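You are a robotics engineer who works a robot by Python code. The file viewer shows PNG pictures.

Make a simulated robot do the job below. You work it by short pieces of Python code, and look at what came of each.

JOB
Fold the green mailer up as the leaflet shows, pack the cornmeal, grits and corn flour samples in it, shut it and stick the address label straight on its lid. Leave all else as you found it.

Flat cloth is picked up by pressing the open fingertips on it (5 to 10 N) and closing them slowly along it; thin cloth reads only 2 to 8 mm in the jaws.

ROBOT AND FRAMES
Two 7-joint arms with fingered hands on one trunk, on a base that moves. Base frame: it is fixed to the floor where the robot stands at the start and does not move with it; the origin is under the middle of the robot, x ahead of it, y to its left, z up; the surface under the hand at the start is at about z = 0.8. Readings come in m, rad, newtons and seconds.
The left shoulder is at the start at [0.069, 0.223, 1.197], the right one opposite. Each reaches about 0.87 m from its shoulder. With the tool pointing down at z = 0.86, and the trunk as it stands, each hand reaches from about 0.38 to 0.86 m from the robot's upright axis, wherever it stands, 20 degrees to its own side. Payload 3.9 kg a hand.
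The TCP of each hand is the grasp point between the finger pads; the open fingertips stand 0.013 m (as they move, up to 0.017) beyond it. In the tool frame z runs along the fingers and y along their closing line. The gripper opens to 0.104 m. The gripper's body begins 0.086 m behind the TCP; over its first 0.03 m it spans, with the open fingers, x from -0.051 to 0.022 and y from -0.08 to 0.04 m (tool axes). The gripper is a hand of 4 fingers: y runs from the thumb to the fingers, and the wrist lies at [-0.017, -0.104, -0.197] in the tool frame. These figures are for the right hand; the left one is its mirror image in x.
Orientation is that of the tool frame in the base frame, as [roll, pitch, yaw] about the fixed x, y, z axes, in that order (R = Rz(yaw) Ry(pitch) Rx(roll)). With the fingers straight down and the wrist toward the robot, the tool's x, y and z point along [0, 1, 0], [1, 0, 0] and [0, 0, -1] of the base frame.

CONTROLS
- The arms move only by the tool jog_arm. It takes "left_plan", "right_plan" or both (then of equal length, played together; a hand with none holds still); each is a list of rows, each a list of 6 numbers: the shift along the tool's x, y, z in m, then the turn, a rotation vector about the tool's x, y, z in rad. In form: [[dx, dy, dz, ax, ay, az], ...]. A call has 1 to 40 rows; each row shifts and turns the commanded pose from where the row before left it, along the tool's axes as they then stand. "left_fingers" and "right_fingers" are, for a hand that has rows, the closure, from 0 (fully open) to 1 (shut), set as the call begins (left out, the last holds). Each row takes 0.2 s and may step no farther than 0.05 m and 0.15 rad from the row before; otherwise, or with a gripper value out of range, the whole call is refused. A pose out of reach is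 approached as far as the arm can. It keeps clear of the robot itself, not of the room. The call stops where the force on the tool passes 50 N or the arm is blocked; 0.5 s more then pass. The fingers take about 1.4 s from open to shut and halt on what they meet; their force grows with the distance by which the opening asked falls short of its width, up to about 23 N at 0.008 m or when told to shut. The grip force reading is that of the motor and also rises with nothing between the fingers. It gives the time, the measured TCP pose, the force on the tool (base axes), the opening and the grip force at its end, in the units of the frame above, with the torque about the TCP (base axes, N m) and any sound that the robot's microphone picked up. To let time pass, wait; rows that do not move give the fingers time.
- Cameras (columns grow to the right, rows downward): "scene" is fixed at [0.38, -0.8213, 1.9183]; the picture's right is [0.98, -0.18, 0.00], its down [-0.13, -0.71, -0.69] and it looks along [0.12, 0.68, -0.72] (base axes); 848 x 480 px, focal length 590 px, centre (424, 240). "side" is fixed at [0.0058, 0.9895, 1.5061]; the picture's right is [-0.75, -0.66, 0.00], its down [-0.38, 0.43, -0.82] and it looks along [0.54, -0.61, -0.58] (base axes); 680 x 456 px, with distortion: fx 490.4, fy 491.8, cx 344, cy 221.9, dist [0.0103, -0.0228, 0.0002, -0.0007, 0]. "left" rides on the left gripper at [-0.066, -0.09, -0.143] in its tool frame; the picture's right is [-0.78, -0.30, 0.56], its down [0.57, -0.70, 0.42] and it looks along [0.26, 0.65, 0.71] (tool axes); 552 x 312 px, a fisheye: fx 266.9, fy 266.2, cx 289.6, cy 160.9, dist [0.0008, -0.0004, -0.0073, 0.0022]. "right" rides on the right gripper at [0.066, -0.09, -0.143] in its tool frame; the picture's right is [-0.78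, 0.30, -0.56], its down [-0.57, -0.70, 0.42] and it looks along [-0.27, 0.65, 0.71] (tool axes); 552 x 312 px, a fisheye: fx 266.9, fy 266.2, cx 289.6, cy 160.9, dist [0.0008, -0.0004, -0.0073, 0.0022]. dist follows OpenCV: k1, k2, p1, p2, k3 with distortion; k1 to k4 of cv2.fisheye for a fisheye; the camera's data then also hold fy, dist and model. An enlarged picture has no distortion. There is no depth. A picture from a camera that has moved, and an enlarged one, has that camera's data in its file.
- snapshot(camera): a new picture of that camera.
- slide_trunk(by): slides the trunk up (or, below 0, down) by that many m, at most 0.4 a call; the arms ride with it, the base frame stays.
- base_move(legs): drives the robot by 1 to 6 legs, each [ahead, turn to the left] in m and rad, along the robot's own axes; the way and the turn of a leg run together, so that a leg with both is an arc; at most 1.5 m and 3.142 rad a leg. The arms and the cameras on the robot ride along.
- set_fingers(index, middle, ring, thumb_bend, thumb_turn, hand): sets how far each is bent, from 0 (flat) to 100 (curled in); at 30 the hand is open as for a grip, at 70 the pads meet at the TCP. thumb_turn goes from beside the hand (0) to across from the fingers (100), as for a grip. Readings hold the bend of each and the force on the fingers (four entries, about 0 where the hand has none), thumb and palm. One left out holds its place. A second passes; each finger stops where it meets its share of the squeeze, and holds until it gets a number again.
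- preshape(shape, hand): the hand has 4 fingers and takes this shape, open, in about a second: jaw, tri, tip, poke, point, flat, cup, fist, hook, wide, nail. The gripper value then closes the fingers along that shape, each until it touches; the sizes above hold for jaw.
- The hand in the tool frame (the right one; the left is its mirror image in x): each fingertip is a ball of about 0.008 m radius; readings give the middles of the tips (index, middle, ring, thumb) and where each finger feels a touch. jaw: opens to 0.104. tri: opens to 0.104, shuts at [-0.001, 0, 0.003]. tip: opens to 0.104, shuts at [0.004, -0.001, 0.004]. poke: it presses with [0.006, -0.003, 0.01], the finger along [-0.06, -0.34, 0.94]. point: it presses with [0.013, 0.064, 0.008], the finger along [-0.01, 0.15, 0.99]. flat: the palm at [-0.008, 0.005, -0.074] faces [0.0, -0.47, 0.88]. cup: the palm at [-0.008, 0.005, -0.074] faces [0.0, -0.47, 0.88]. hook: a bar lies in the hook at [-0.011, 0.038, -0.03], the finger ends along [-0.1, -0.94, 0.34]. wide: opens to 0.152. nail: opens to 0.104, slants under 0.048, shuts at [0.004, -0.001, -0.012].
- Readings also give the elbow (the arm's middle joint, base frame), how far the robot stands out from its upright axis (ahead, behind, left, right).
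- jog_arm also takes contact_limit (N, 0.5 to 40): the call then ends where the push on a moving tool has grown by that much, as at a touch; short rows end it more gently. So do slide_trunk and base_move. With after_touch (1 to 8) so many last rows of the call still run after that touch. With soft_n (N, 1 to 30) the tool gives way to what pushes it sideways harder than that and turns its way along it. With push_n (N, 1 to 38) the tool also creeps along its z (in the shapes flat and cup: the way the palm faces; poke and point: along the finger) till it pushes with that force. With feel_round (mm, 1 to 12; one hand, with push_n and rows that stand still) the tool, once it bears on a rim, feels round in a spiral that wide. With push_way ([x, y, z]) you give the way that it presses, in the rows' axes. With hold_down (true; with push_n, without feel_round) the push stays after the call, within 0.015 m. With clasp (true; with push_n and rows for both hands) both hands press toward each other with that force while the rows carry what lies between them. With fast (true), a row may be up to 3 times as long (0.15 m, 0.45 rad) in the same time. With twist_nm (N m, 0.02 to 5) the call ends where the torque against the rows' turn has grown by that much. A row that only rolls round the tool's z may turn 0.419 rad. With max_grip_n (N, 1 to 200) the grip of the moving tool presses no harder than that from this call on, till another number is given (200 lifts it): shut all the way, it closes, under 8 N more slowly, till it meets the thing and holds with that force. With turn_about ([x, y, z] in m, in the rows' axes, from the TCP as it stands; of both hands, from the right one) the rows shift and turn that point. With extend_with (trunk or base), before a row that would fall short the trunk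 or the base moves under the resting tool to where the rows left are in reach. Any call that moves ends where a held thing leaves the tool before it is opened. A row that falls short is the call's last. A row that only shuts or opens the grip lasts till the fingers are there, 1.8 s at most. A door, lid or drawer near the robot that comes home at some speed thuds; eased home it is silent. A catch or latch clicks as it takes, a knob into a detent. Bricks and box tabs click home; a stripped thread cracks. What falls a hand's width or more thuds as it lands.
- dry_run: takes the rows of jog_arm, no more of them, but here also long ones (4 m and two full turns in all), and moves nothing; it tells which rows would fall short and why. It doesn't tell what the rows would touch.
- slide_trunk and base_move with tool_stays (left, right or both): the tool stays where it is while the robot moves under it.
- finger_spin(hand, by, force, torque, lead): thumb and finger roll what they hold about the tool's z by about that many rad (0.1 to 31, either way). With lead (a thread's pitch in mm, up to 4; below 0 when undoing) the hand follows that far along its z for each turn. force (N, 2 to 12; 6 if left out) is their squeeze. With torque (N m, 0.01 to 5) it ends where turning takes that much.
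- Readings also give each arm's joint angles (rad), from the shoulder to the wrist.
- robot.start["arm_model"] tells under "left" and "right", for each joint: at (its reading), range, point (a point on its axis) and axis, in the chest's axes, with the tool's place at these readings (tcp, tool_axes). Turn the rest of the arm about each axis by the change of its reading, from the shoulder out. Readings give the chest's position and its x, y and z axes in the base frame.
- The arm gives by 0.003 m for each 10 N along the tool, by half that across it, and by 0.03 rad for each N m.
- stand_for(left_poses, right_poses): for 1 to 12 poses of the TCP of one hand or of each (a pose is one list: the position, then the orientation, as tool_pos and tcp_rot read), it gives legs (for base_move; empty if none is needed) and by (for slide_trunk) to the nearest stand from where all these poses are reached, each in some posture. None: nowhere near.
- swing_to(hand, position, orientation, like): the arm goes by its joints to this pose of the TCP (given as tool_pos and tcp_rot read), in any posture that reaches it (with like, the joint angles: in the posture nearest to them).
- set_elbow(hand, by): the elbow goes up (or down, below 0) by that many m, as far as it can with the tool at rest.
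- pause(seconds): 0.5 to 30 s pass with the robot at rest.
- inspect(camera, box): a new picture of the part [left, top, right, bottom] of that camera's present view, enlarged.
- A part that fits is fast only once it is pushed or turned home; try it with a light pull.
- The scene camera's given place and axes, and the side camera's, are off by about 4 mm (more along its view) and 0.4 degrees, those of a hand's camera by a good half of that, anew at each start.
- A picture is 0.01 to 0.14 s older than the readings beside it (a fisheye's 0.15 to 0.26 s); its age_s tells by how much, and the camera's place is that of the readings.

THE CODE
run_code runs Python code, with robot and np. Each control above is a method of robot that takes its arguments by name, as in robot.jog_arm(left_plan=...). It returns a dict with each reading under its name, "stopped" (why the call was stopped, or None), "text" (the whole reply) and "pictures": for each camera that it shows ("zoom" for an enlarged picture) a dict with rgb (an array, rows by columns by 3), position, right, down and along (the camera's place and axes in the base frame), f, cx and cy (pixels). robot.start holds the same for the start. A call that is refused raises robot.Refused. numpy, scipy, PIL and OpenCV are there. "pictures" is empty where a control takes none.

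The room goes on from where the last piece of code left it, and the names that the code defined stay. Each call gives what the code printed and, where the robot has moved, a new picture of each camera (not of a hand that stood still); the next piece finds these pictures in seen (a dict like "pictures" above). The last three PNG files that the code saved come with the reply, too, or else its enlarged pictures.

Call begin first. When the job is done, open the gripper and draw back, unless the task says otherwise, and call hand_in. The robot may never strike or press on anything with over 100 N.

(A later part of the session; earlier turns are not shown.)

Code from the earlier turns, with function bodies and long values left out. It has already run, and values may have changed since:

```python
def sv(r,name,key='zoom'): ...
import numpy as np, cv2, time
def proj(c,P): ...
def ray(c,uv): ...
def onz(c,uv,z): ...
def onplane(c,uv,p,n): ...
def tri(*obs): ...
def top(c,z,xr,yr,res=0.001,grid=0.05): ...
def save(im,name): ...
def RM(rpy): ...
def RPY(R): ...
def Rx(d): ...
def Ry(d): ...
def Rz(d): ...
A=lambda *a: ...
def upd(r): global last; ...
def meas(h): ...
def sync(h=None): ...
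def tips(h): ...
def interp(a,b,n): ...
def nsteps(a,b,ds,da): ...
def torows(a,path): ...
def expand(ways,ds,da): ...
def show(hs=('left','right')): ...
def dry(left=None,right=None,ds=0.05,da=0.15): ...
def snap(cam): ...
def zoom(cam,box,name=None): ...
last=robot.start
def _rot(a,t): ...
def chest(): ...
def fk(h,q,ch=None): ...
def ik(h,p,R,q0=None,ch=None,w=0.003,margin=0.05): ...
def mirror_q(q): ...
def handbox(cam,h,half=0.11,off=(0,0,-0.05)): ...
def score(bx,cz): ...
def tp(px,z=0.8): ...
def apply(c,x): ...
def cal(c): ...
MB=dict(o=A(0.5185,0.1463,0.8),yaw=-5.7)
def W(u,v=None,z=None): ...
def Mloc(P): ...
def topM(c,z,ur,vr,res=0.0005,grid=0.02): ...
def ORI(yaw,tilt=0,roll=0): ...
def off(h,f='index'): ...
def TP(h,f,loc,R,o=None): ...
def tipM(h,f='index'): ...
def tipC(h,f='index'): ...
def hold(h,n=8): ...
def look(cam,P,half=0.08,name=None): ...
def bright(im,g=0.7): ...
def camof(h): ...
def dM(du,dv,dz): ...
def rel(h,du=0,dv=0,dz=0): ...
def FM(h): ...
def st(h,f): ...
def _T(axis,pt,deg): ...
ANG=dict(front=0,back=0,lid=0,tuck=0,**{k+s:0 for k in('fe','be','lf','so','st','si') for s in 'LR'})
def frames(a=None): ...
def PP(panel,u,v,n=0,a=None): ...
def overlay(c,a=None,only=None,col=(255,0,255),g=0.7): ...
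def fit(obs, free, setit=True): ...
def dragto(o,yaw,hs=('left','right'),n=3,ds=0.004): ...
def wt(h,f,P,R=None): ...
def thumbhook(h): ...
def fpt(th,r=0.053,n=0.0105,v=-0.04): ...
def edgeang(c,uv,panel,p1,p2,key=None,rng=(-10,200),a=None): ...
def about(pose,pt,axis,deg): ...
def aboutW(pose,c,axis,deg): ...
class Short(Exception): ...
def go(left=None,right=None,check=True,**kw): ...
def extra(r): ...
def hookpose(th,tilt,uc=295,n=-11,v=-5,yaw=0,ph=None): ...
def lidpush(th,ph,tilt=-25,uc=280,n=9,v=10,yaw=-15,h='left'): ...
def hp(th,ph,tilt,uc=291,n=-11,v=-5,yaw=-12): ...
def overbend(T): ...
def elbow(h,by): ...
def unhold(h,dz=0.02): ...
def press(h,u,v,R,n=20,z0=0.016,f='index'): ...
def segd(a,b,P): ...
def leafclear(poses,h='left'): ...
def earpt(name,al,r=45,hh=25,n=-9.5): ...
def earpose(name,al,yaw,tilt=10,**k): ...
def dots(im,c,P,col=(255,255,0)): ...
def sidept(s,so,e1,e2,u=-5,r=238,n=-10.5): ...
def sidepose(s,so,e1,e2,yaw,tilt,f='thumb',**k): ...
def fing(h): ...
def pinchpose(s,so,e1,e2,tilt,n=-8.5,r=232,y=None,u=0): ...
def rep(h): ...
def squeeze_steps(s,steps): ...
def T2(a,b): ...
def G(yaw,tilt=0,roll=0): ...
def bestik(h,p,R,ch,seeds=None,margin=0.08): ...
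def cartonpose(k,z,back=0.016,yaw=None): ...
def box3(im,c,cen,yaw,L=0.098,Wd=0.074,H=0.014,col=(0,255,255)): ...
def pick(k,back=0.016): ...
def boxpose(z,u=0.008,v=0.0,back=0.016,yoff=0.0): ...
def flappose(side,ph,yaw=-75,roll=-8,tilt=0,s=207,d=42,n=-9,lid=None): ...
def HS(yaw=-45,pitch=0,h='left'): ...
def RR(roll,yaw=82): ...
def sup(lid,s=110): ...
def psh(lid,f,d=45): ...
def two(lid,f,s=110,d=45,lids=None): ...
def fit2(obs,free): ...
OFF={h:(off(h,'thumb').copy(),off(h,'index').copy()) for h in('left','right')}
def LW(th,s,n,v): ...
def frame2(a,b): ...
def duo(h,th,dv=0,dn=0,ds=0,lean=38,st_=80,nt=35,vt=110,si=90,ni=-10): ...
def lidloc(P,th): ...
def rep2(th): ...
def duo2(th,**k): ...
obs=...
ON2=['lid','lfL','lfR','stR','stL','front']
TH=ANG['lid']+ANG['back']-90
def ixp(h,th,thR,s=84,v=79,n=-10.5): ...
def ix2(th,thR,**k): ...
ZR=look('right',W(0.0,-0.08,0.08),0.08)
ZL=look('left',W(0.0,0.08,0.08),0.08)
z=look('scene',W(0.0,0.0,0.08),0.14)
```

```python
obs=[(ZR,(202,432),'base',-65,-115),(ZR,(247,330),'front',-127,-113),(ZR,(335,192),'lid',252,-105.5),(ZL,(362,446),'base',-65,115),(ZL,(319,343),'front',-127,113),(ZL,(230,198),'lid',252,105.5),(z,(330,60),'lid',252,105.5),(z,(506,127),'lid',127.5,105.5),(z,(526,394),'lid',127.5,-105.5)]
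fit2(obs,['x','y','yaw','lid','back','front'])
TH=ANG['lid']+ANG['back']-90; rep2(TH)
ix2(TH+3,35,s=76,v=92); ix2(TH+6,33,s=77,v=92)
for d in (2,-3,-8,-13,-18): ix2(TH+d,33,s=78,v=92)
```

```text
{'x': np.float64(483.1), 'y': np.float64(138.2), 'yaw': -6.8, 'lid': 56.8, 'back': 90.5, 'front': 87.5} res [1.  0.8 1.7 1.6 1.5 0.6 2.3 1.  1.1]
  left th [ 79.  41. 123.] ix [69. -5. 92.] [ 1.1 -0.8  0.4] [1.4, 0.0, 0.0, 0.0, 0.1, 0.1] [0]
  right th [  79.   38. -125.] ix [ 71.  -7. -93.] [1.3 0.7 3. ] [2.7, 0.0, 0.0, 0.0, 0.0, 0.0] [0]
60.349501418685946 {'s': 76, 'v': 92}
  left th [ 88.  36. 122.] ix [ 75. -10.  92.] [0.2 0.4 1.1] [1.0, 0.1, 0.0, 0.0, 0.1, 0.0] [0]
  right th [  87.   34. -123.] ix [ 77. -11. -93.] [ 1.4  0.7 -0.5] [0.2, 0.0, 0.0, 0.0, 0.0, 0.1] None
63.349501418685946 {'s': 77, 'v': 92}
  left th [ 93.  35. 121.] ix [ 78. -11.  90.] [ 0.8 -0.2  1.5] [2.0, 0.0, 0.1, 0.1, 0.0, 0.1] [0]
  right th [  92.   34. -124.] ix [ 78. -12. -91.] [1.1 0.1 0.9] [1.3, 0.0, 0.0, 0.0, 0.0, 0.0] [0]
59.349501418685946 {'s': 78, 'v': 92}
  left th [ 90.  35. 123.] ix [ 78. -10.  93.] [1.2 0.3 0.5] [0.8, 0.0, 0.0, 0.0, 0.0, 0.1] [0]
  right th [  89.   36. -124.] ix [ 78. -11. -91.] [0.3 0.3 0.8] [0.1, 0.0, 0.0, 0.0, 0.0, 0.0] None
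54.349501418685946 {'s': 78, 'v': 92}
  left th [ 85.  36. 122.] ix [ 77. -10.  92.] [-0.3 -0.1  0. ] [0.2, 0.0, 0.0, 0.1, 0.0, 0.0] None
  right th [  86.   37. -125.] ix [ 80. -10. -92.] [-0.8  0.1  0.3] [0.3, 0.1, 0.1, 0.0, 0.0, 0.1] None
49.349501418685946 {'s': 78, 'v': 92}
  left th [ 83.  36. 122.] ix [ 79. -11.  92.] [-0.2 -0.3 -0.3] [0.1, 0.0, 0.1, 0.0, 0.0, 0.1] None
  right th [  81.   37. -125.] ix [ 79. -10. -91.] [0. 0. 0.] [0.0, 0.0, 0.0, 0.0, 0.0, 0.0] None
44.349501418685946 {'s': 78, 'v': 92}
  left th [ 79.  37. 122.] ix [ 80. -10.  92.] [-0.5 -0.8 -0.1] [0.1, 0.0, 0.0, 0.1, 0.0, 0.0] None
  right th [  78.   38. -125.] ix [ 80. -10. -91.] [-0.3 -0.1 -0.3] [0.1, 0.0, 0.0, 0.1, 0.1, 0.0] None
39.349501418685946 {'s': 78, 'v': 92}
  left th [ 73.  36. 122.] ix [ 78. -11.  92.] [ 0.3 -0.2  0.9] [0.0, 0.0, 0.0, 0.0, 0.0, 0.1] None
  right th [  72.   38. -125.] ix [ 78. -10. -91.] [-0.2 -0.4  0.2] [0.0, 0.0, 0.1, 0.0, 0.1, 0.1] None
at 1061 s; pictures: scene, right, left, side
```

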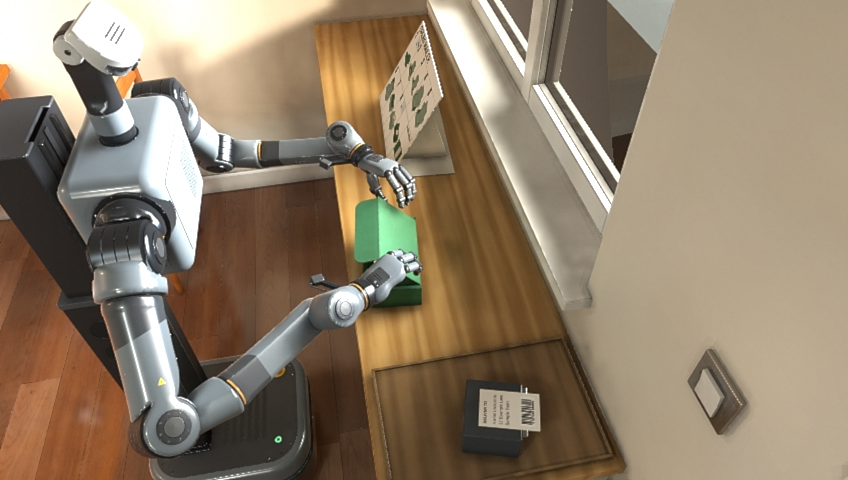

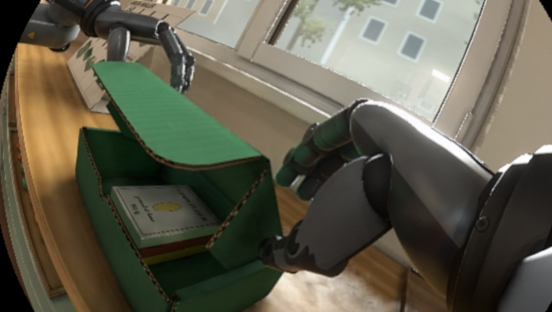

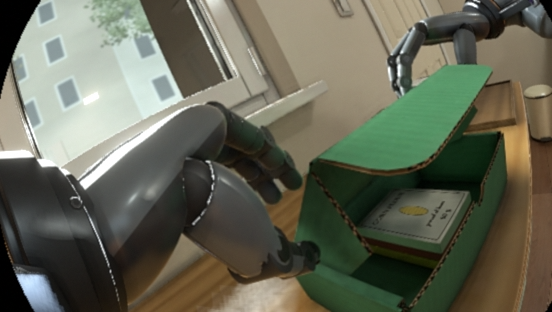

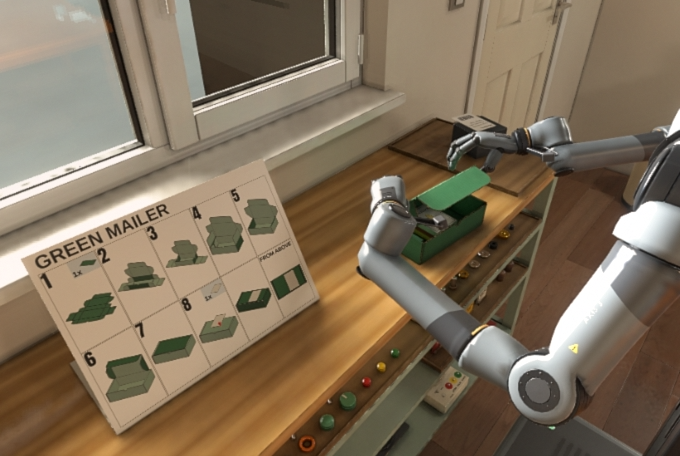

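```python
go(left=[ixp('left',39,30,s=95,v=115,n=-25),(W(-0.01,0.21,0.19),ORI(-75,0,5))],right=[ixp('right',39,30,s=95,v=-0+115,n=-25),(W(0.03,-0.17,0.19),ORI(35,0,0))],ds=0.015,da=0.1,hold=1)
upd(robot.preshape(shape='point',hand='left')); go(right=(None,None),rf=0.1,hold=6,quiet=True); upd(robot.pause(seconds=0.8))
print(last['left_fingertips'],last['right_fingertips'],last['left_joint angles'],last['right_joint angles'])
ZR=look('right',W(0.0,-0.02,0.08),0.12,'b.png'); ZL=look('left',W(0.0,0.02,0.08),0.12,'c.png'); ZS=look('scene',W(0.0,0.0,0.08),0.14,'a.png')
```

```text
left p [0.4971 0.3489 0.9903] err mm [-1.   1.   0.3] 0.3deg F [-0.4, 0.5, -0.7] ff [0.1, 0.1, 0.0, 0.0, 0.0, 0.0] gap 0.0398
  right p [ 0.4911 -0.0328  0.9912] err mm [-1.6  1.3  1.2] 0.3deg F [0.3, 0.5, -0.4] ff [0.0, 0.0, 0.0, 0.1, 0.1, 0.1] gap 0.0392
[[-0.0127, 0.0632, -0.0002], [0.0102, -0.0068, -0.0555], [0.0298, -0.0102, -0.0616], [-0.0187, 0.0296, -0.0258]] [[0.012, 0.0533, 0.0038], [-0.0104, 0.0547, 0.0036], [-0.0343, 0.0543, 0.0017], [-0.001, -0.0554, 0.0015]] [0.571, 0.941, -0.267, 1.52, -1.552, 1.491, 2.039] [0.955, 1.443, -1.047, 2.26, 1.091, -0.897, 0.716]
at 1069 s; pictures: scene, right, left, side, b.png, c.png, a.png
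```

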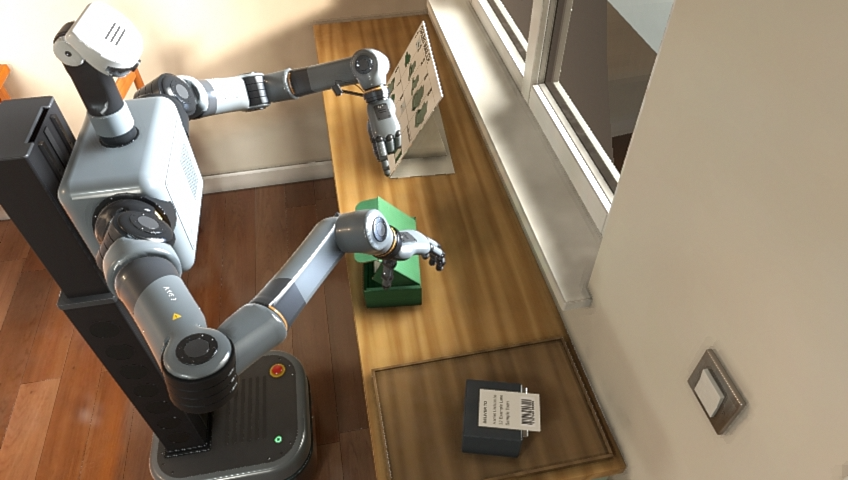

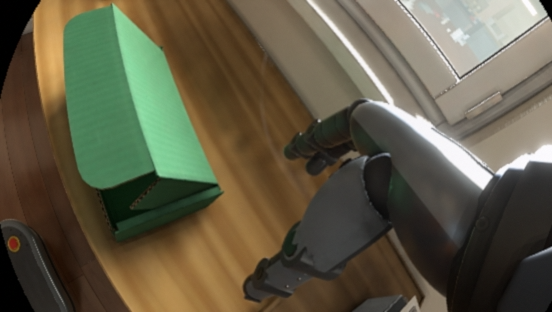

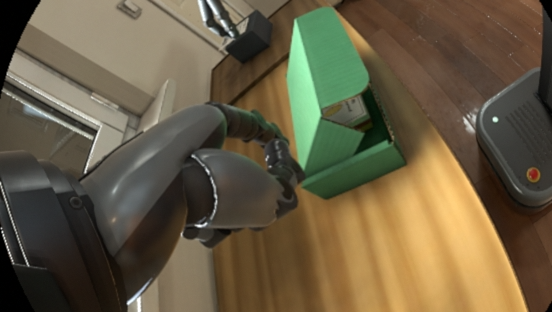

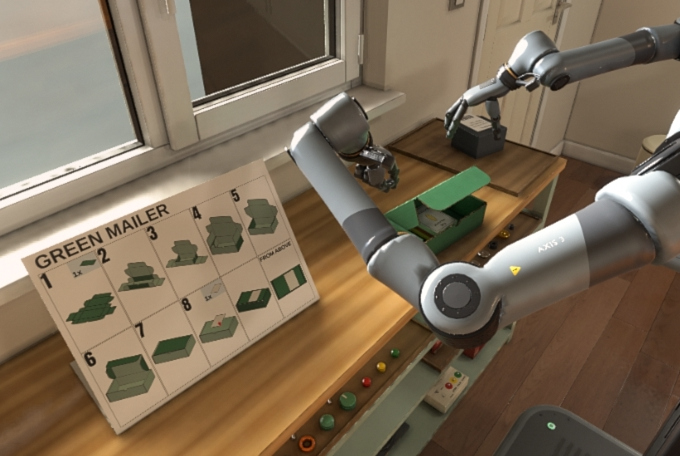

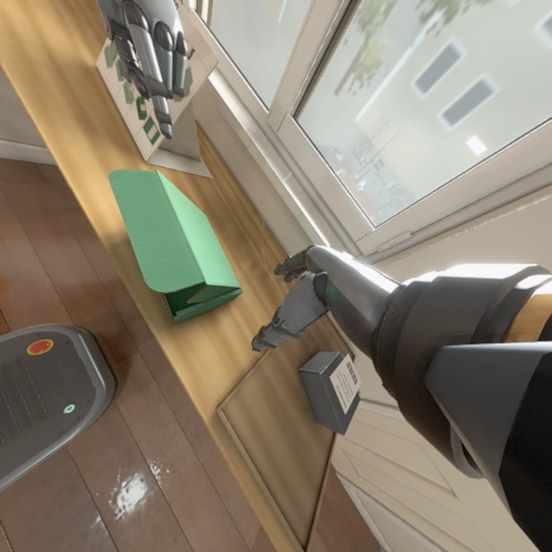

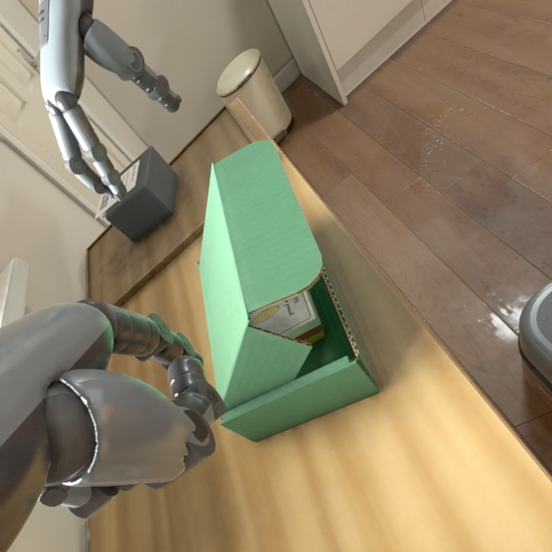

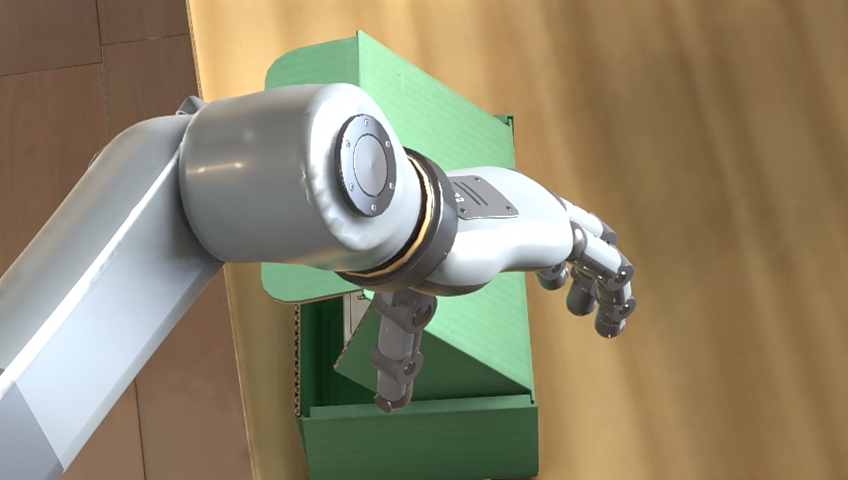

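```python
ANG['lid']=48
obs=[(ZL,(378,391),'base',-65,115),(ZL,(255,442),'base',63,116),(ZL,(248,324),'lid',252,105.5),(ZL,(212,163),'lid',252,-105.5),(ZL,(359,357),'front',-127,113),(ZL,(311,346),'lfL',226,159.5),
(ZS,(357,31),'lid',252,105.5),(ZS,(507,125),'lid',127.5,105.5),(ZS,(531,392),'lid',127.5,-105.5),(ZS,(296,416),'front',-127,-113),(ZS,(334,370),'lfR',226,-159.5),(ZS,(538,473),'base',63,-116)]
fit2(obs,['x','y','yaw','lid','back','front','lfL','lfR'])
save(overlay(ZL,only=ON2+['tuck','base']),'c.png'); save(overlay(ZS,only=ON2+['tuck','base']),'a.png')
OM=off('right','middle').copy(); OT=off('right','thumb').copy()
def back_pose(al,pf=(0.0755,0.035),n=-10.0,v=0.0):
    # middle fingertip fixed behind the back wall, thumb on the lid opened by al degrees
    best=None
    for tl in np.arange(5,70,0.1):
        R=ORI(0,tl); p=W(pf[0],v+OM[0],pf[1])-R@OM
        q=lidloc(p+R@OT,90-al)
        if best is None or abs(q[1]-n)<best[0]: best=(abs(q[1]-n),tl,q,(p,R))
    return best
for al in (42,36,30,26,15,0): b=back_pose(al); print(al,round(b[1],1),np.round(b[2]))
p0,R0=back_pose(32)[3]
ps=[(p0+A(0.01,-0.08,0.11),ORI(15,25)),(p0+A(0.008,0,0.06),R0),(p0,R0),back_pose(15)[3],back_pose(0)[3]]
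print(dry(right=ps).split('\n')[0])
RT=ORI(-85,0,25)
def tk(al,f,d=42,n=-9.5,v=0): return TP('left','index',PP('tuck',252+d,v,n,a={'lid':180-al-ANG['back'],'tuck':f}),RT)
print(dry(left=[TP('left','index',(-0.11,0.10,0.17),RT),tk(32,45),tk(30,100),tk(24,100)]).split('\n')[0])
```

```text
{'x': np.float64(480.0), 'y': np.float64(139.9), 'yaw': -6.7, 'lid': 41.6, 'back': 93.6, 'front': 83.7, 'lfL': 88.3, 'lfR': 85.1} res [0.9 1.1 3.3 2.4 0.8 0.8 2.5 2.  1.9 1.8 0.9 0.6]
42 52.3 [ 77. -10.  -1.]
36 48.0 [ 78. -10.  -1.]
30 43.7 [ 79. -10.  -1.]
26 40.7 [ 79. -10.  -1.]
15 32.2 [ 82. -10.  -1.]
0 20.0 [ 88. -10.  -1.]
every row is in reach
every row is in reach
at 1069 s; pictures: scene, side, c.png, a.png
```

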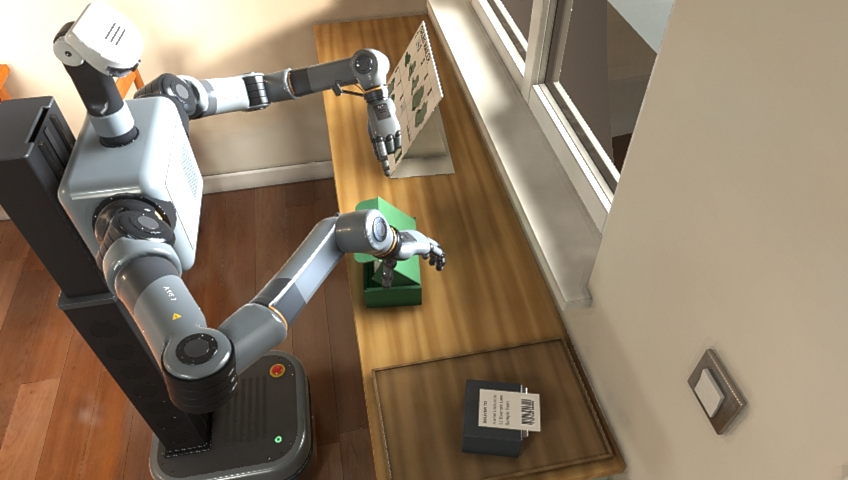

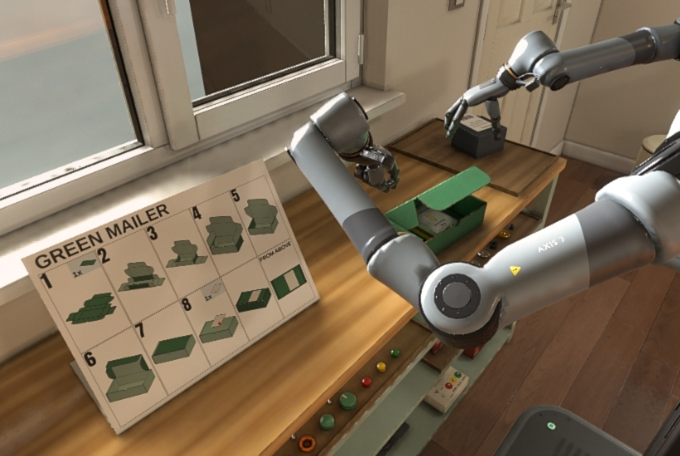

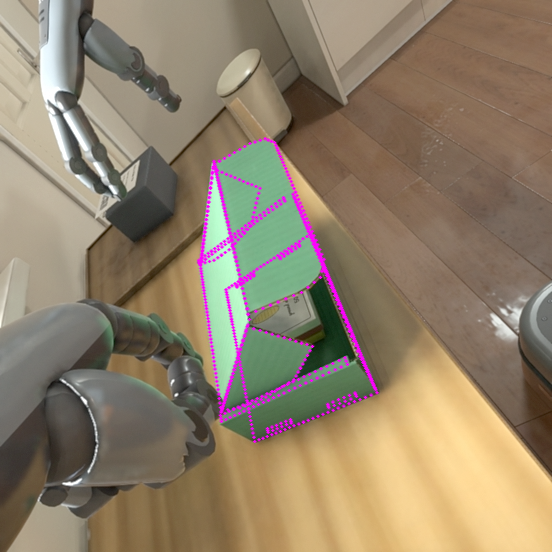

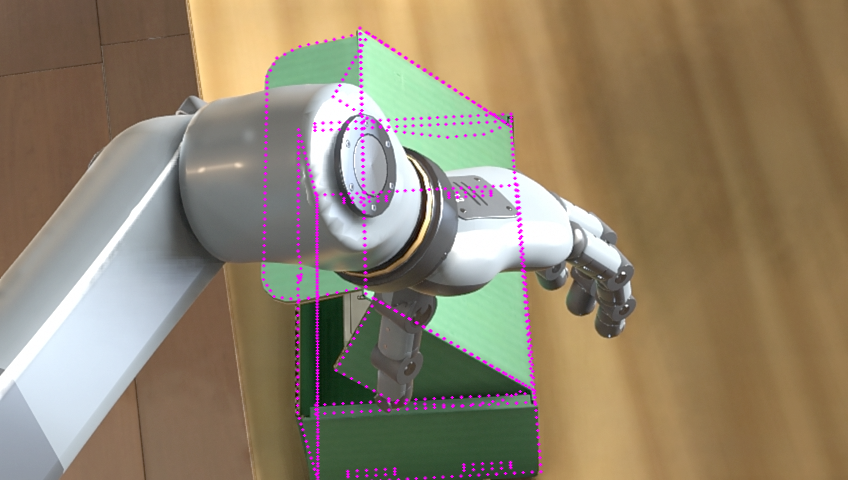

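```python
MB['o'][0]=0.4785; ANG['back']=92.3; ANG['front']=85; ANG['lid']=42.9
PF=(0.0745,0.035)
p0,R0=back_pose(32,PF)[3]
go(right=[(p0+A(0.01,-0.08,0.11),ORI(15,25)),(p0+A(0.006,0,0.07),R0)],ds=0.015,da=0.1,hold=1)
go(right=(p0+A(0.002,0,0.025),R0),ds=0.006,free=False,quiet=True,hold=1)
def repR():
    T=Mloc(tips('right'))*1000; print(' R mid',np.round(T[1],1),'th',np.round(T[3],1),FM('right'),last['right_finger forces'],extra(last))
repR()
go(right=(p0,R0),ds=0.003,free=False,quiet=True,hold=1); repR()
go(left=[TP('left','index',(-0.10,0.12,0.17),RT),TP('left','index',(-0.10,0.0,0.15),RT)],ds=0.012,da=0.1,hold=1); st('left','index')
ANG['lid']=180-32-ANG['back']
ZL=look('left',W(-0.04,0.02,0.08),0.09); save(overlay(ZL,only=ON2+['tuck','base']),'c.png')
ZR=look('right',W(-0.0,0.0,0.08),0.12); save(overlay(ZR,only=ON2+['tuck','base']),'b.png')
ZS=look('scene',W(0.0,0.0,0.08),0.14); save(overlay(ZS,only=ON2+['tuck','base']),'a.png')
```

```text
right p [0.5227 0.1363 0.9454] err mm [-0.5  1.  -1.3] 0.3deg F [0.2, -0.2, 0.8] ff [0.0, 0.0, 0.1, 0.0, 0.1, 0.0] gap 0.0922
 R mid [ 77.3 -11.8  59.9] th [  1.6  -0.4 141.5] [ 0.5 -0.5  0.9] [0.0, 0.0, 0.0, 0.1, 0.1, 0.0] 
 R mid [74.1 -9.6 36.6] th [ -1.4   1.8 118.3] [-0.8  0.4  3.5] [0.0, 0.0, 0.1, 0.1, 2.6, 0.0] 
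  left p [0.3918 0.2131 0.9565] err mm [-0.9 -1.3  1.3] 0.1deg F [-1.0, 0.4, 0.6] ff [0.0, 0.0, 0.1, 0.1, 0.0, 0.0] gap 0.096
[-100.7   -1.4  151.3] [-1.   0.3  0.6] [0.0, 0.0, 0.1, 0.1, 0.0, 0.0] None [-0.0127, 0.0632, -0.0002]
at 1080 s; pictures: scene, right, left, side, c.png, b.png, a.png
```

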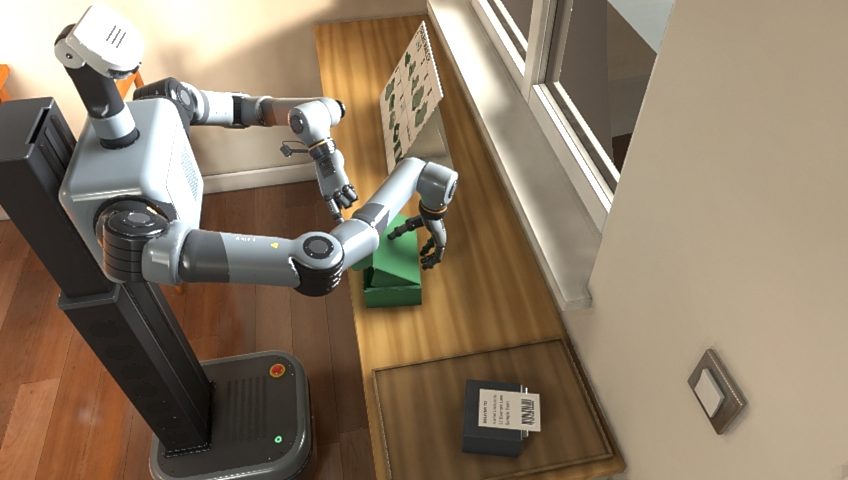

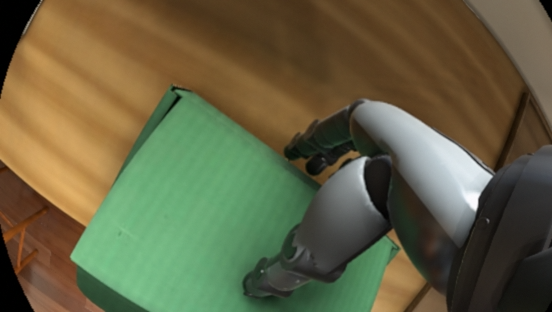

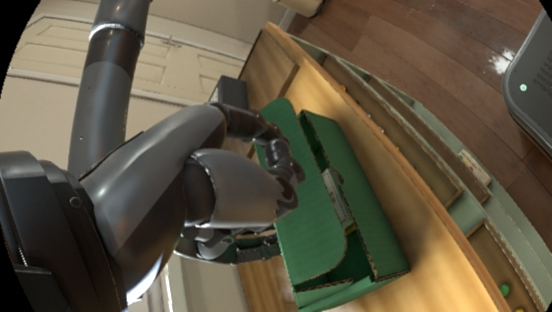

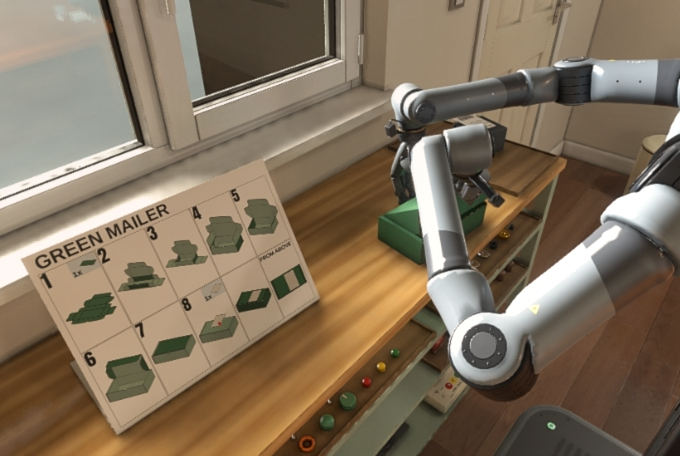

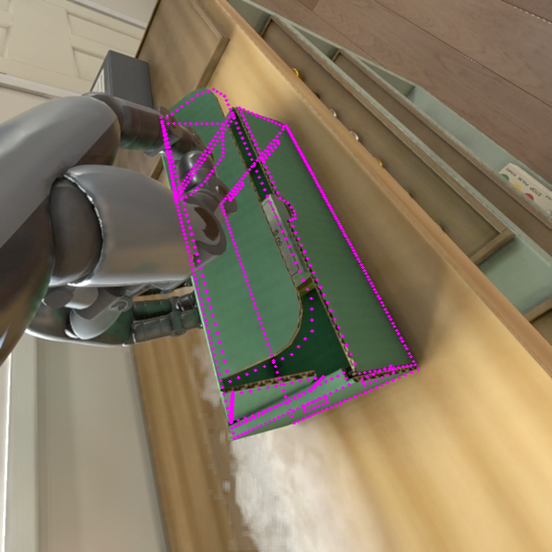

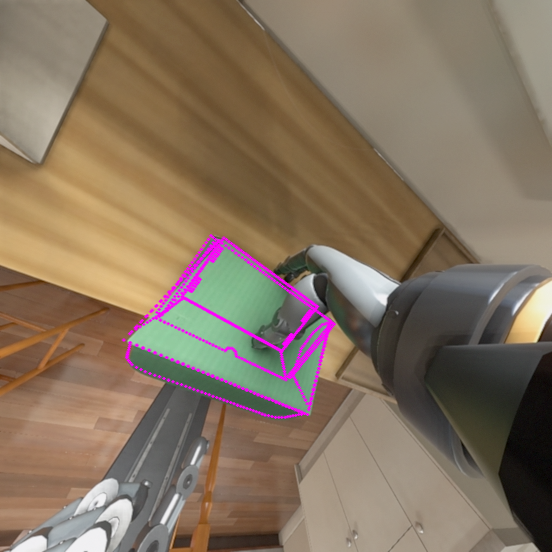

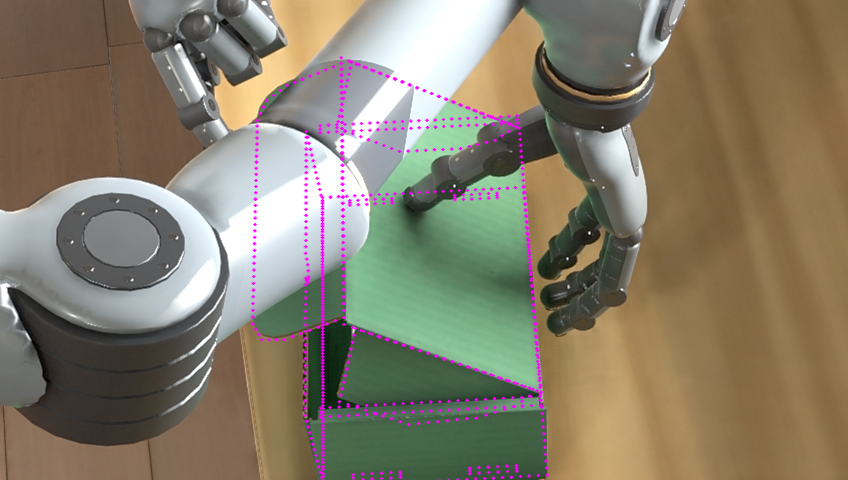

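```python
def tkgo(al,f,d=42,rt=True):
    kw={'left':tk(al,f,d)}
    if rt: kw['right']=back_pose(al,PF)[3]
    go(**kw,ds=0.003,da=0.04,free=False,quiet=True,hold=1)
    print(al,f,'L',np.round(tipM('left','index')*1000,1),FM('left'),last['left_finger forces'][0],end=''); repR()
for al,f in((32,42),(32,55),(32,66),(32,76),(32,85),(31,93)): tkgo(al,f,rt=(al!=32))
ANG['lid']=180-31-ANG['back']; ANG['tuck']=90
ZL=look('left',W(-0.06,0.04,0.07),0.06); save(overlay(ZL,only=['tuck','front','lid']),'c.png')
ZS=look('scene',W(-0.02,-0.06,0.07),0.08); save(overlay(ZS,only=ON2+['tuck','base']),'a.png')
```

```text
32 42 L [-87.   -1.6 132.4] [ 0.  -0.2 -0.3] 0.0 R mid [ 75.5 -10.8  35.9] th [  1.6   0.4 114.5] [0.7 0.7 2.4] [0.1, 0.0, 0.0, 0.0, 2.3, 0.1] 
32 55 L [-87.1  -0.4 124.1] [-0.5  0.4  1.1] 0.4 R mid [ 74.7 -10.9  35.9] th [  1.    0.9 114.8] [ 0.  -1.   1.7] [0.0, 0.1, 0.0, 0.1, 1.6, 0.0] 
32 66 L [-85.2  -2.2 115.2] [-0.8  0.8  1.3] 1.5 R mid [ 74.8 -11.1  35.5] th [  1.5   0.4 113.4] [-0.  -0.7  0.6] [0.0, 0.0, 0.0, 0.1, 0.6, 0.0] 
32 76 L [-79.7   0.1 109.1] [-1.7  1.1  1.8] 2.4 R mid [ 74.8 -11.1  35.4] th [ -0.4   1.1 114. ] [-0.1  1.   0.3] [0.0, 0.0, 0.0, 0.1, 0.0, 0.0] 
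32 85 L [-77.9  -3.2 104.6] [-1.6  0.4  2.3] 2.5 R mid [ 75.  -11.1  35.6] th [ -0.8   0.1 115.4] [ 0.6 -0.5  0.7] [0.3, 0.1, 0.1, 0.0, 0.0, 0.1] 
31 93 L [-75.1  -2.6  97.7] [-2.7 -1.   2. ] 3.4 R mid [ 74.  -11.1  35.4] th [ -3.    0.1 114.1] [ 1.7  0.1 -0.7] [0.8, 0.9, 0.0, 0.0, 0.0, 0.0]
at 1088 s; pictures: scene, left, side, c.png, a.png
```

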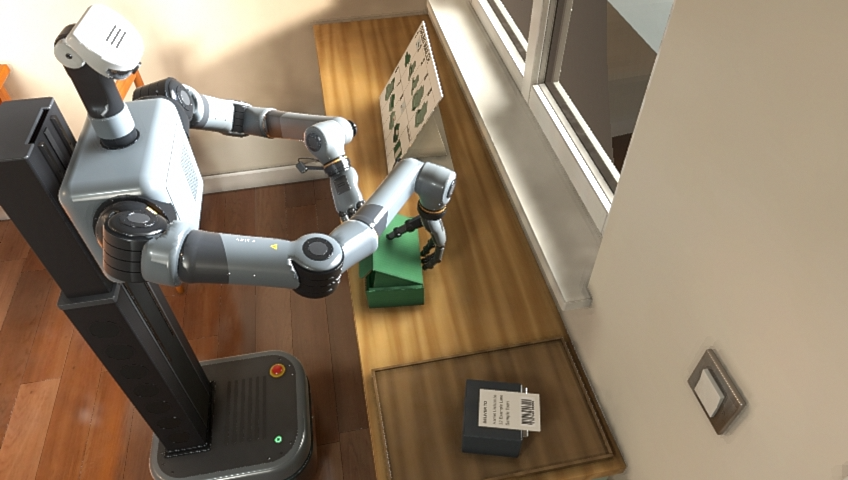

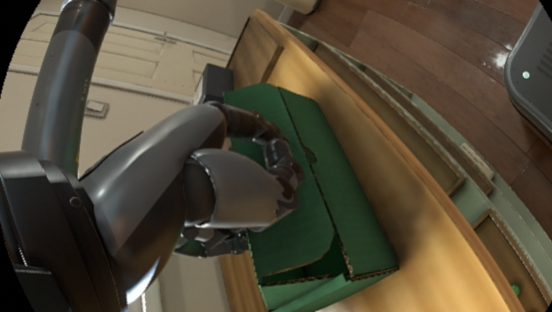

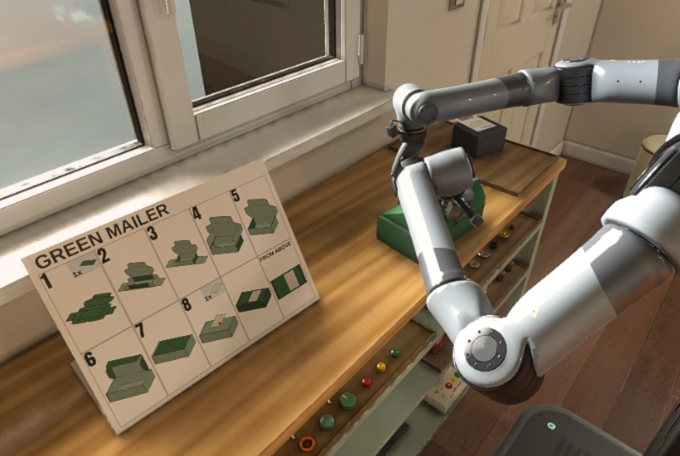

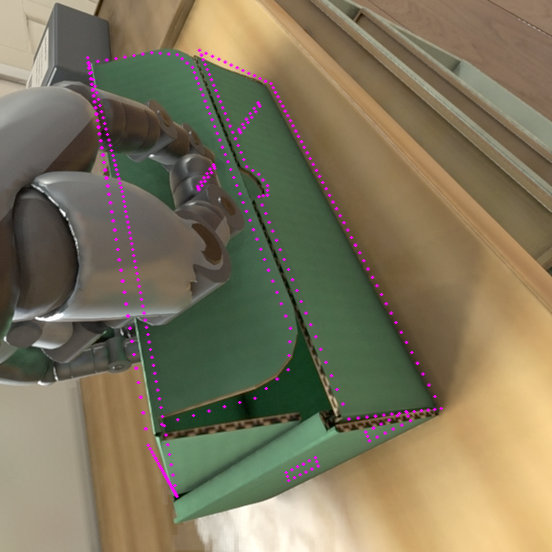

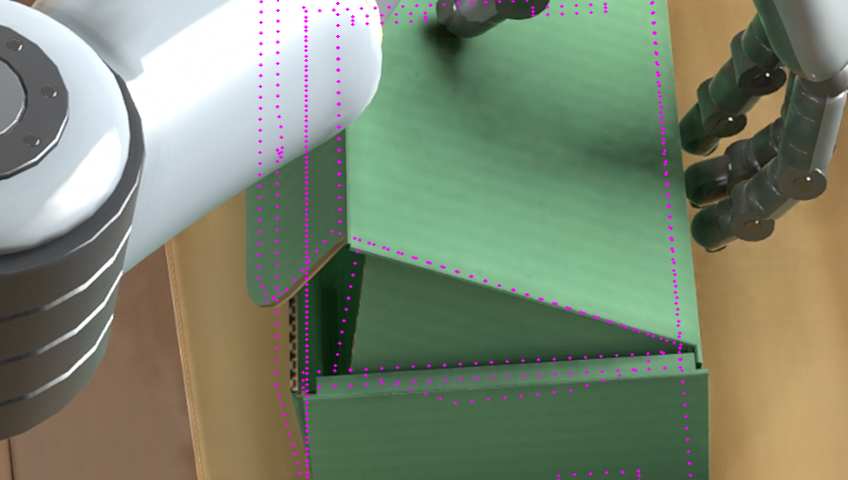

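```python
obs=[(ZS,(348,243),'lid',252,-103),(ZS,(695,345),'lid',127.5,-105.5),(ZS,(294,392),'front',-127,-113),(ZL,(440,409),'base',-65,115),(ZL,(338,418),'front',-127,113),(ZL,(158,436),'lid',250,105.5),(ZL,(91,62),'lid',252,-103),(ZL,(194,56),'front',-127,-113),(ZL,(177,497),'lid',127.5,105.5)]
fit2(obs,['x','y','yaw','lid','back','front'])
print(edgeang(ZS,(247,220),'tuck',(309,-50,0),(309,50,0),rng=(40,130)),edgeang(ZL,(290,305),'tuck',(309,-50,0),(309,50,0),rng=(40,130)))
AL=180-ANG['lid']-ANG['back']; print('alpha',AL, 'front top',PP('front',-127,0,0),'hinge',PP('lid',127.5,0,0))
for f in (80,85,90,95,100): print(f,PP('tuck',309,0,0,a={'tuck':f}),PP('tuck',294,0,-9.5,a={'tuck':f}))
print(tipM('left','index')); repR()
```

```text
{'x': np.float64(481.4), 'y': np.float64(138.1), 'yaw': -5.9, 'lid': 58.6, 'back': 92.4, 'front': 86.7} res [1.1 0.3 0.9 0.2 1.  0.3 0.7 0.8 1.2]
[81.25] [58.0, 86.75]
alpha 29.04837868995719 front top [-0.0679  0.      0.0641] hinge [0.0617 0.     0.0646]
80 [-0.0831  0.      0.0808] [-0.081   0.      0.0985]
85 [-0.0791  0.      0.0779] [-0.0786  0.      0.0956]
90 [-0.0748  0.      0.0753] [-0.0759  0.      0.093 ]
95 [-0.0704  0.      0.073 ] [-0.073   0.      0.0906]
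100 [-0.0658  0.      0.0712] [-0.0699  0.      0.0885]
[-0.0782  0.      0.0977]
 R mid [ 70.8 -10.7  35.4] th [ -6.    1.6 114.1] [ 1.7  0.1 -0.7] [0.8, 0.9, 0.0, 0.0, 0.0, 0.0]
at 1088 s; pictures: none, as the robot has not moved
```

```python
PF=(0.0708,0.035)
for al,f in((29.5,89),(29.3,95),(29,100),(28.5,104)): tkgo(al,f,d=41,rt=False)
ANG['lid']=180-28.5-ANG['back']; ANG['tuck']=101
ZL=look('left',W(-0.06,0.05,0.07),0.05); save(overlay(ZL,only=['tuck','front','lid']),'c.png')
ZS=look('scene',W(-0.03,-0.07,0.07),0.06); save(overlay(ZS,only=ON2+['tuck','base']),'a.png')
```

```text
29.5 89 L [-77.2   2.7  96.7] [-3.1  0.6  2.3] 3.6 R mid [ 70.8 -10.6  35.3] th [ -5.8   1.7 114.2] [ 1.9 -0.2 -1.9] [0.6, 1.0, 0.0, 0.0, 0.1, 0.1] 
29.3 95 L [-72.4  -2.3  92.3] [-2.3  1.1  1.3] 3.4 R mid [ 73.  -10.8  34.2] th [ -3.7   1.6 112.9] [ 2.3 -0.8  1.4] [1.5, 1.6, 0.1, 0.0, 0.1, 0.1] 
29 100 L [-70.6  -1.4  90.9] [-3.4  1.   2.3] 4.0 R mid [ 73.1 -11.1  34.4] th [ -3.8   1.4 113.1] [ 3.4  0.5 -0.6] [1.2, 1.8, 0.0, 0.2, 0.1, 0.1] 
28.5 104 L [-69.   -1.7  88.6] [-3.6 -0.7  2.7] 4.1 R mid [ 73.1 -11.1  34. ] th [ -3.8   1.3 112.7] [ 3.2 -0.1 -0.8] [0.9, 2.1, 0.0, 0.1, 0.1, 0.1]
at 1092 s; pictures: scene, left, side, c.png, a.png
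```

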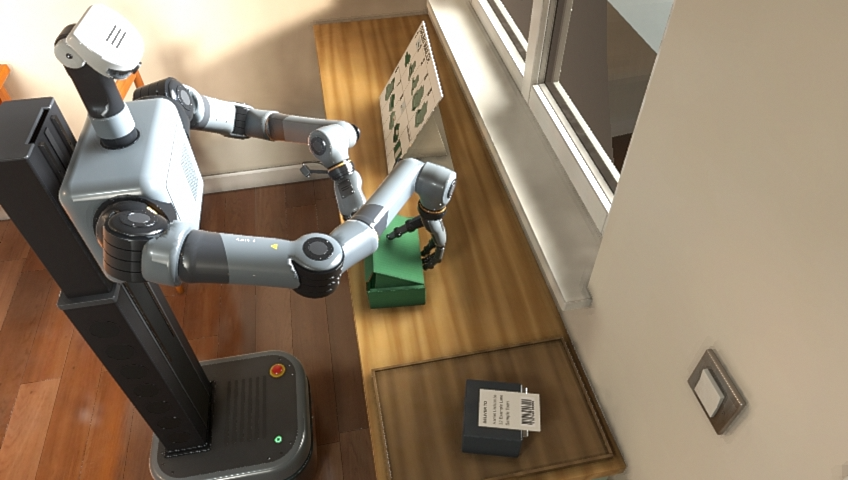

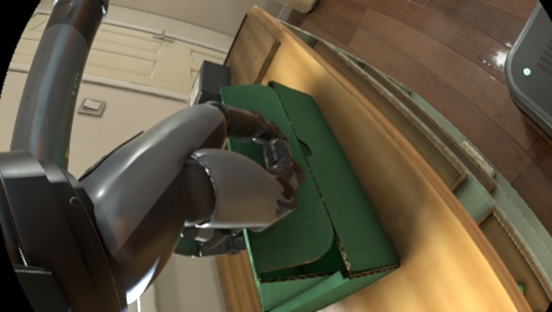

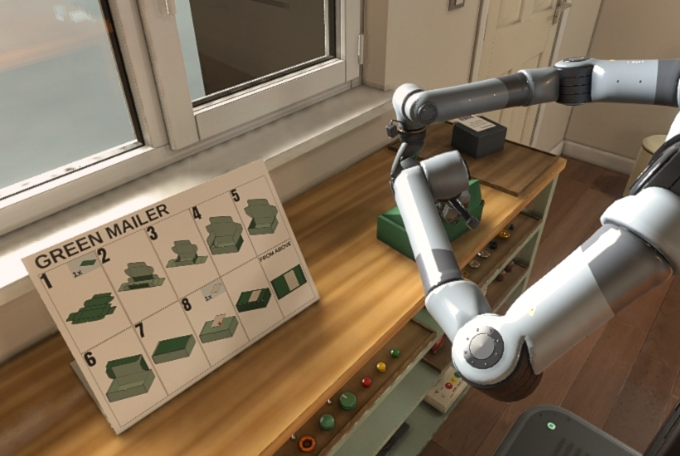

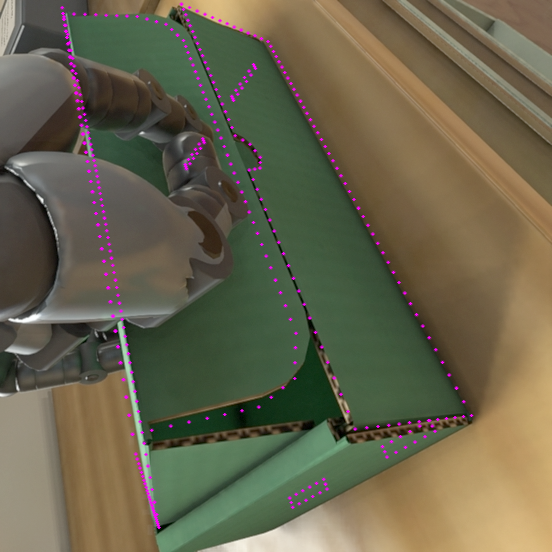

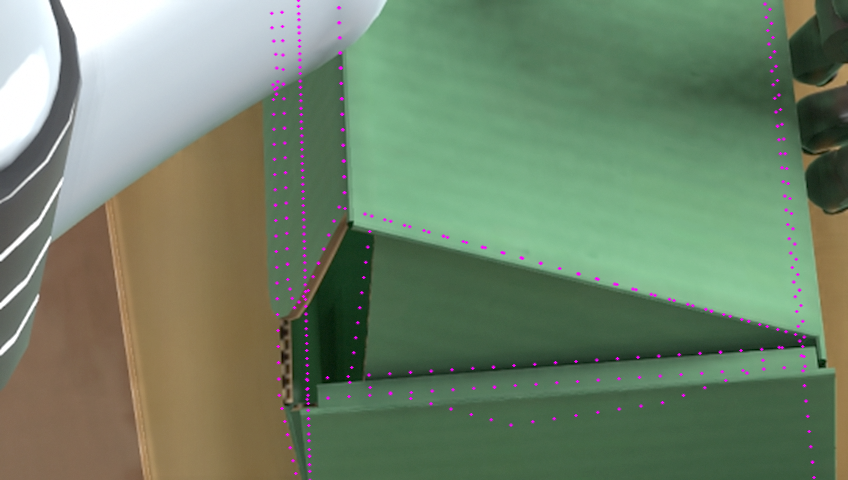

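```python
def nudge(du,dz):
    go(left=rel('left',du,0,dz),ds=0.001,free=False,quiet=True,hold=2)
    print('L',np.round(tipM('left','index')*1000,1),FM('left'),last['left_finger forces'][0],end=''); repR()
nudge(0.003,-0.0008); nudge(0.003,-0.0007)
ZL=look('left',W(-0.06,0.05,0.07),0.05,'c.png')
ZS=look('scene',W(-0.045,-0.08,0.07),0.045,'a.png')
```

```text
L [-64.6  -1.2  86.7] [-4.5 -1.4  2. ] 4.0 R mid [ 73.3 -10.9  34.3] th [ -3.5   1.3 113. ] [ 4.1 -0.4  0. ] [1.8, 1.7, 0.1, 0.0, 0.1, 0.0] 
L [-64.4  -0.4  87. ] [-2.8 -0.4  1.9] 3.5 R mid [ 73.3 -10.9  34.4] th [ -3.5   1.3 113.1] [ 2.8 -0.  -0.2] [1.6, 1.7, 0.1, 0.1, 0.1, 0.0]
at 1094 s; pictures: scene, left, side, c.png, a.png
```

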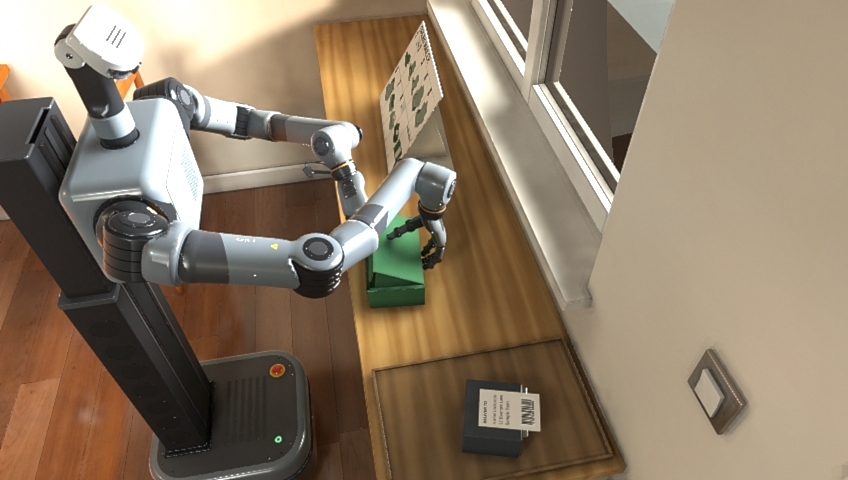

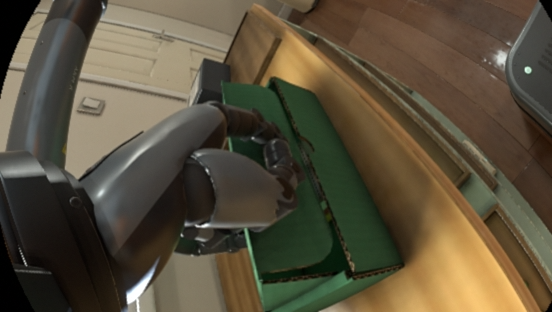

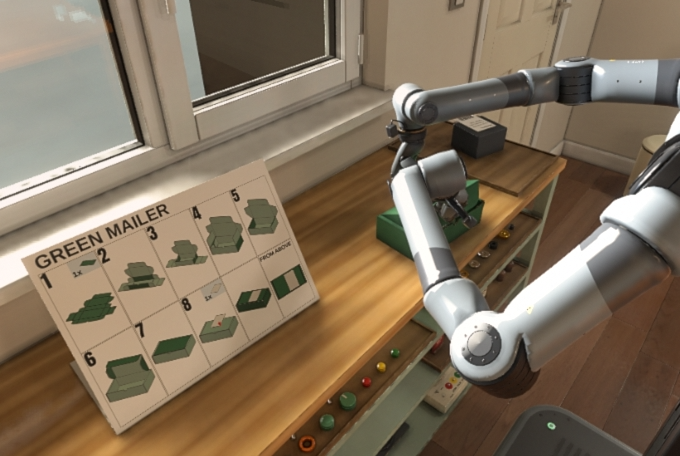

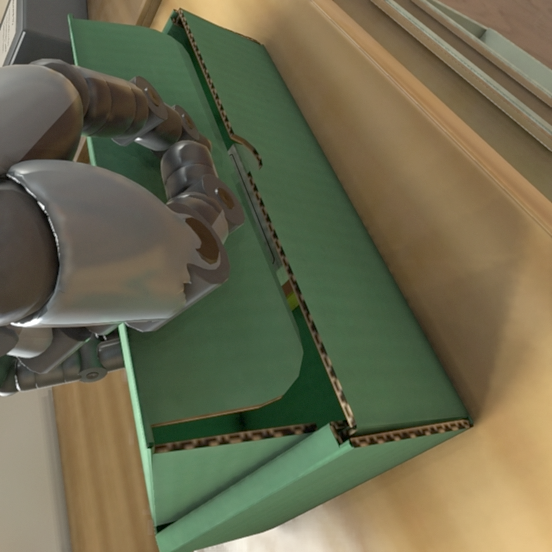

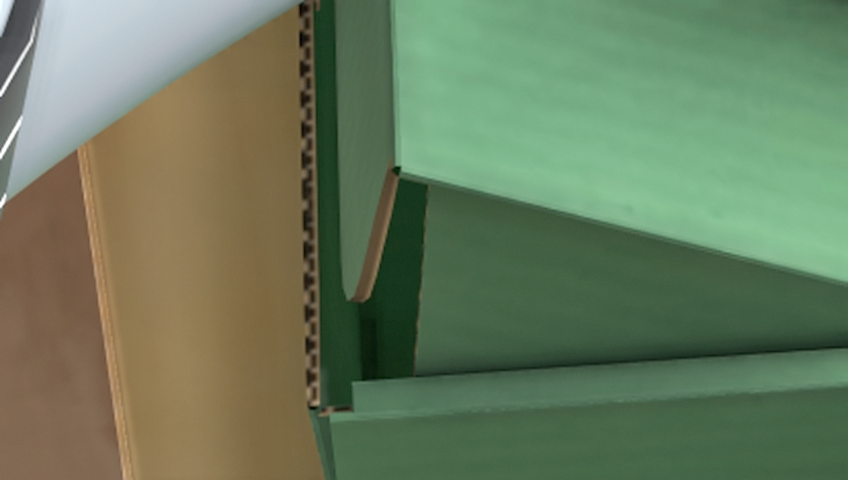

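```python
MB['o'][0]=0.4834; PF=(0.0712,0.035)
for al,du,dz in((27,-0.0012,-0.003),(25,-0.0012,-0.004),(23,-0.001,-0.004)):
    go(left=rel('left',du,0,dz),right=back_pose(al,PF)[3],ds=0.0015,da=0.02,free=False,quiet=True,hold=2)
    print(al,'L',np.round(tipM('left','index')*1000,1),FM('left'),last['left_finger forces'][0],end=''); repR()
ZL=look('left',W(-0.06,0.05,0.07),0.05,'c.png')
ZS=look('scene',W(-0.045,-0.08,0.07),0.045,'a.png')
```

```text
27 L [-66.8  -0.4  83.1] [-2.2 -0.2  2.2] 3.1 R mid [ 70.7 -10.8  38.5] th [ -8.6  -0.6 113. ] [ 2.2  0.  -0.2] [0.8, 0.7, 0.0, 0.0, 0.0, 0.0] 
25 L [-67.4  -0.4  78.8] [-3.1  1.3  1.9] 2.5 R mid [ 72.5 -10.4  36.4] th [-10.7   0.2 110.3] [1.3 0.7 0.4] [0.6, 0.1, 0.0, 0.0, 0.1, 0.0] 
23 L [-69.6  -0.   75.2] [-2.1 -0.2  0.5] 2.0 R mid [ 73.2 -11.5  36.1] th [-12.2  -0.4 107.9] [1.3 1.1 2.2] [0.8, 0.8, 0.0, 0.0, 1.0, 0.0]
at 1098 s; pictures: scene, right, left, side, c.png, a.png
```

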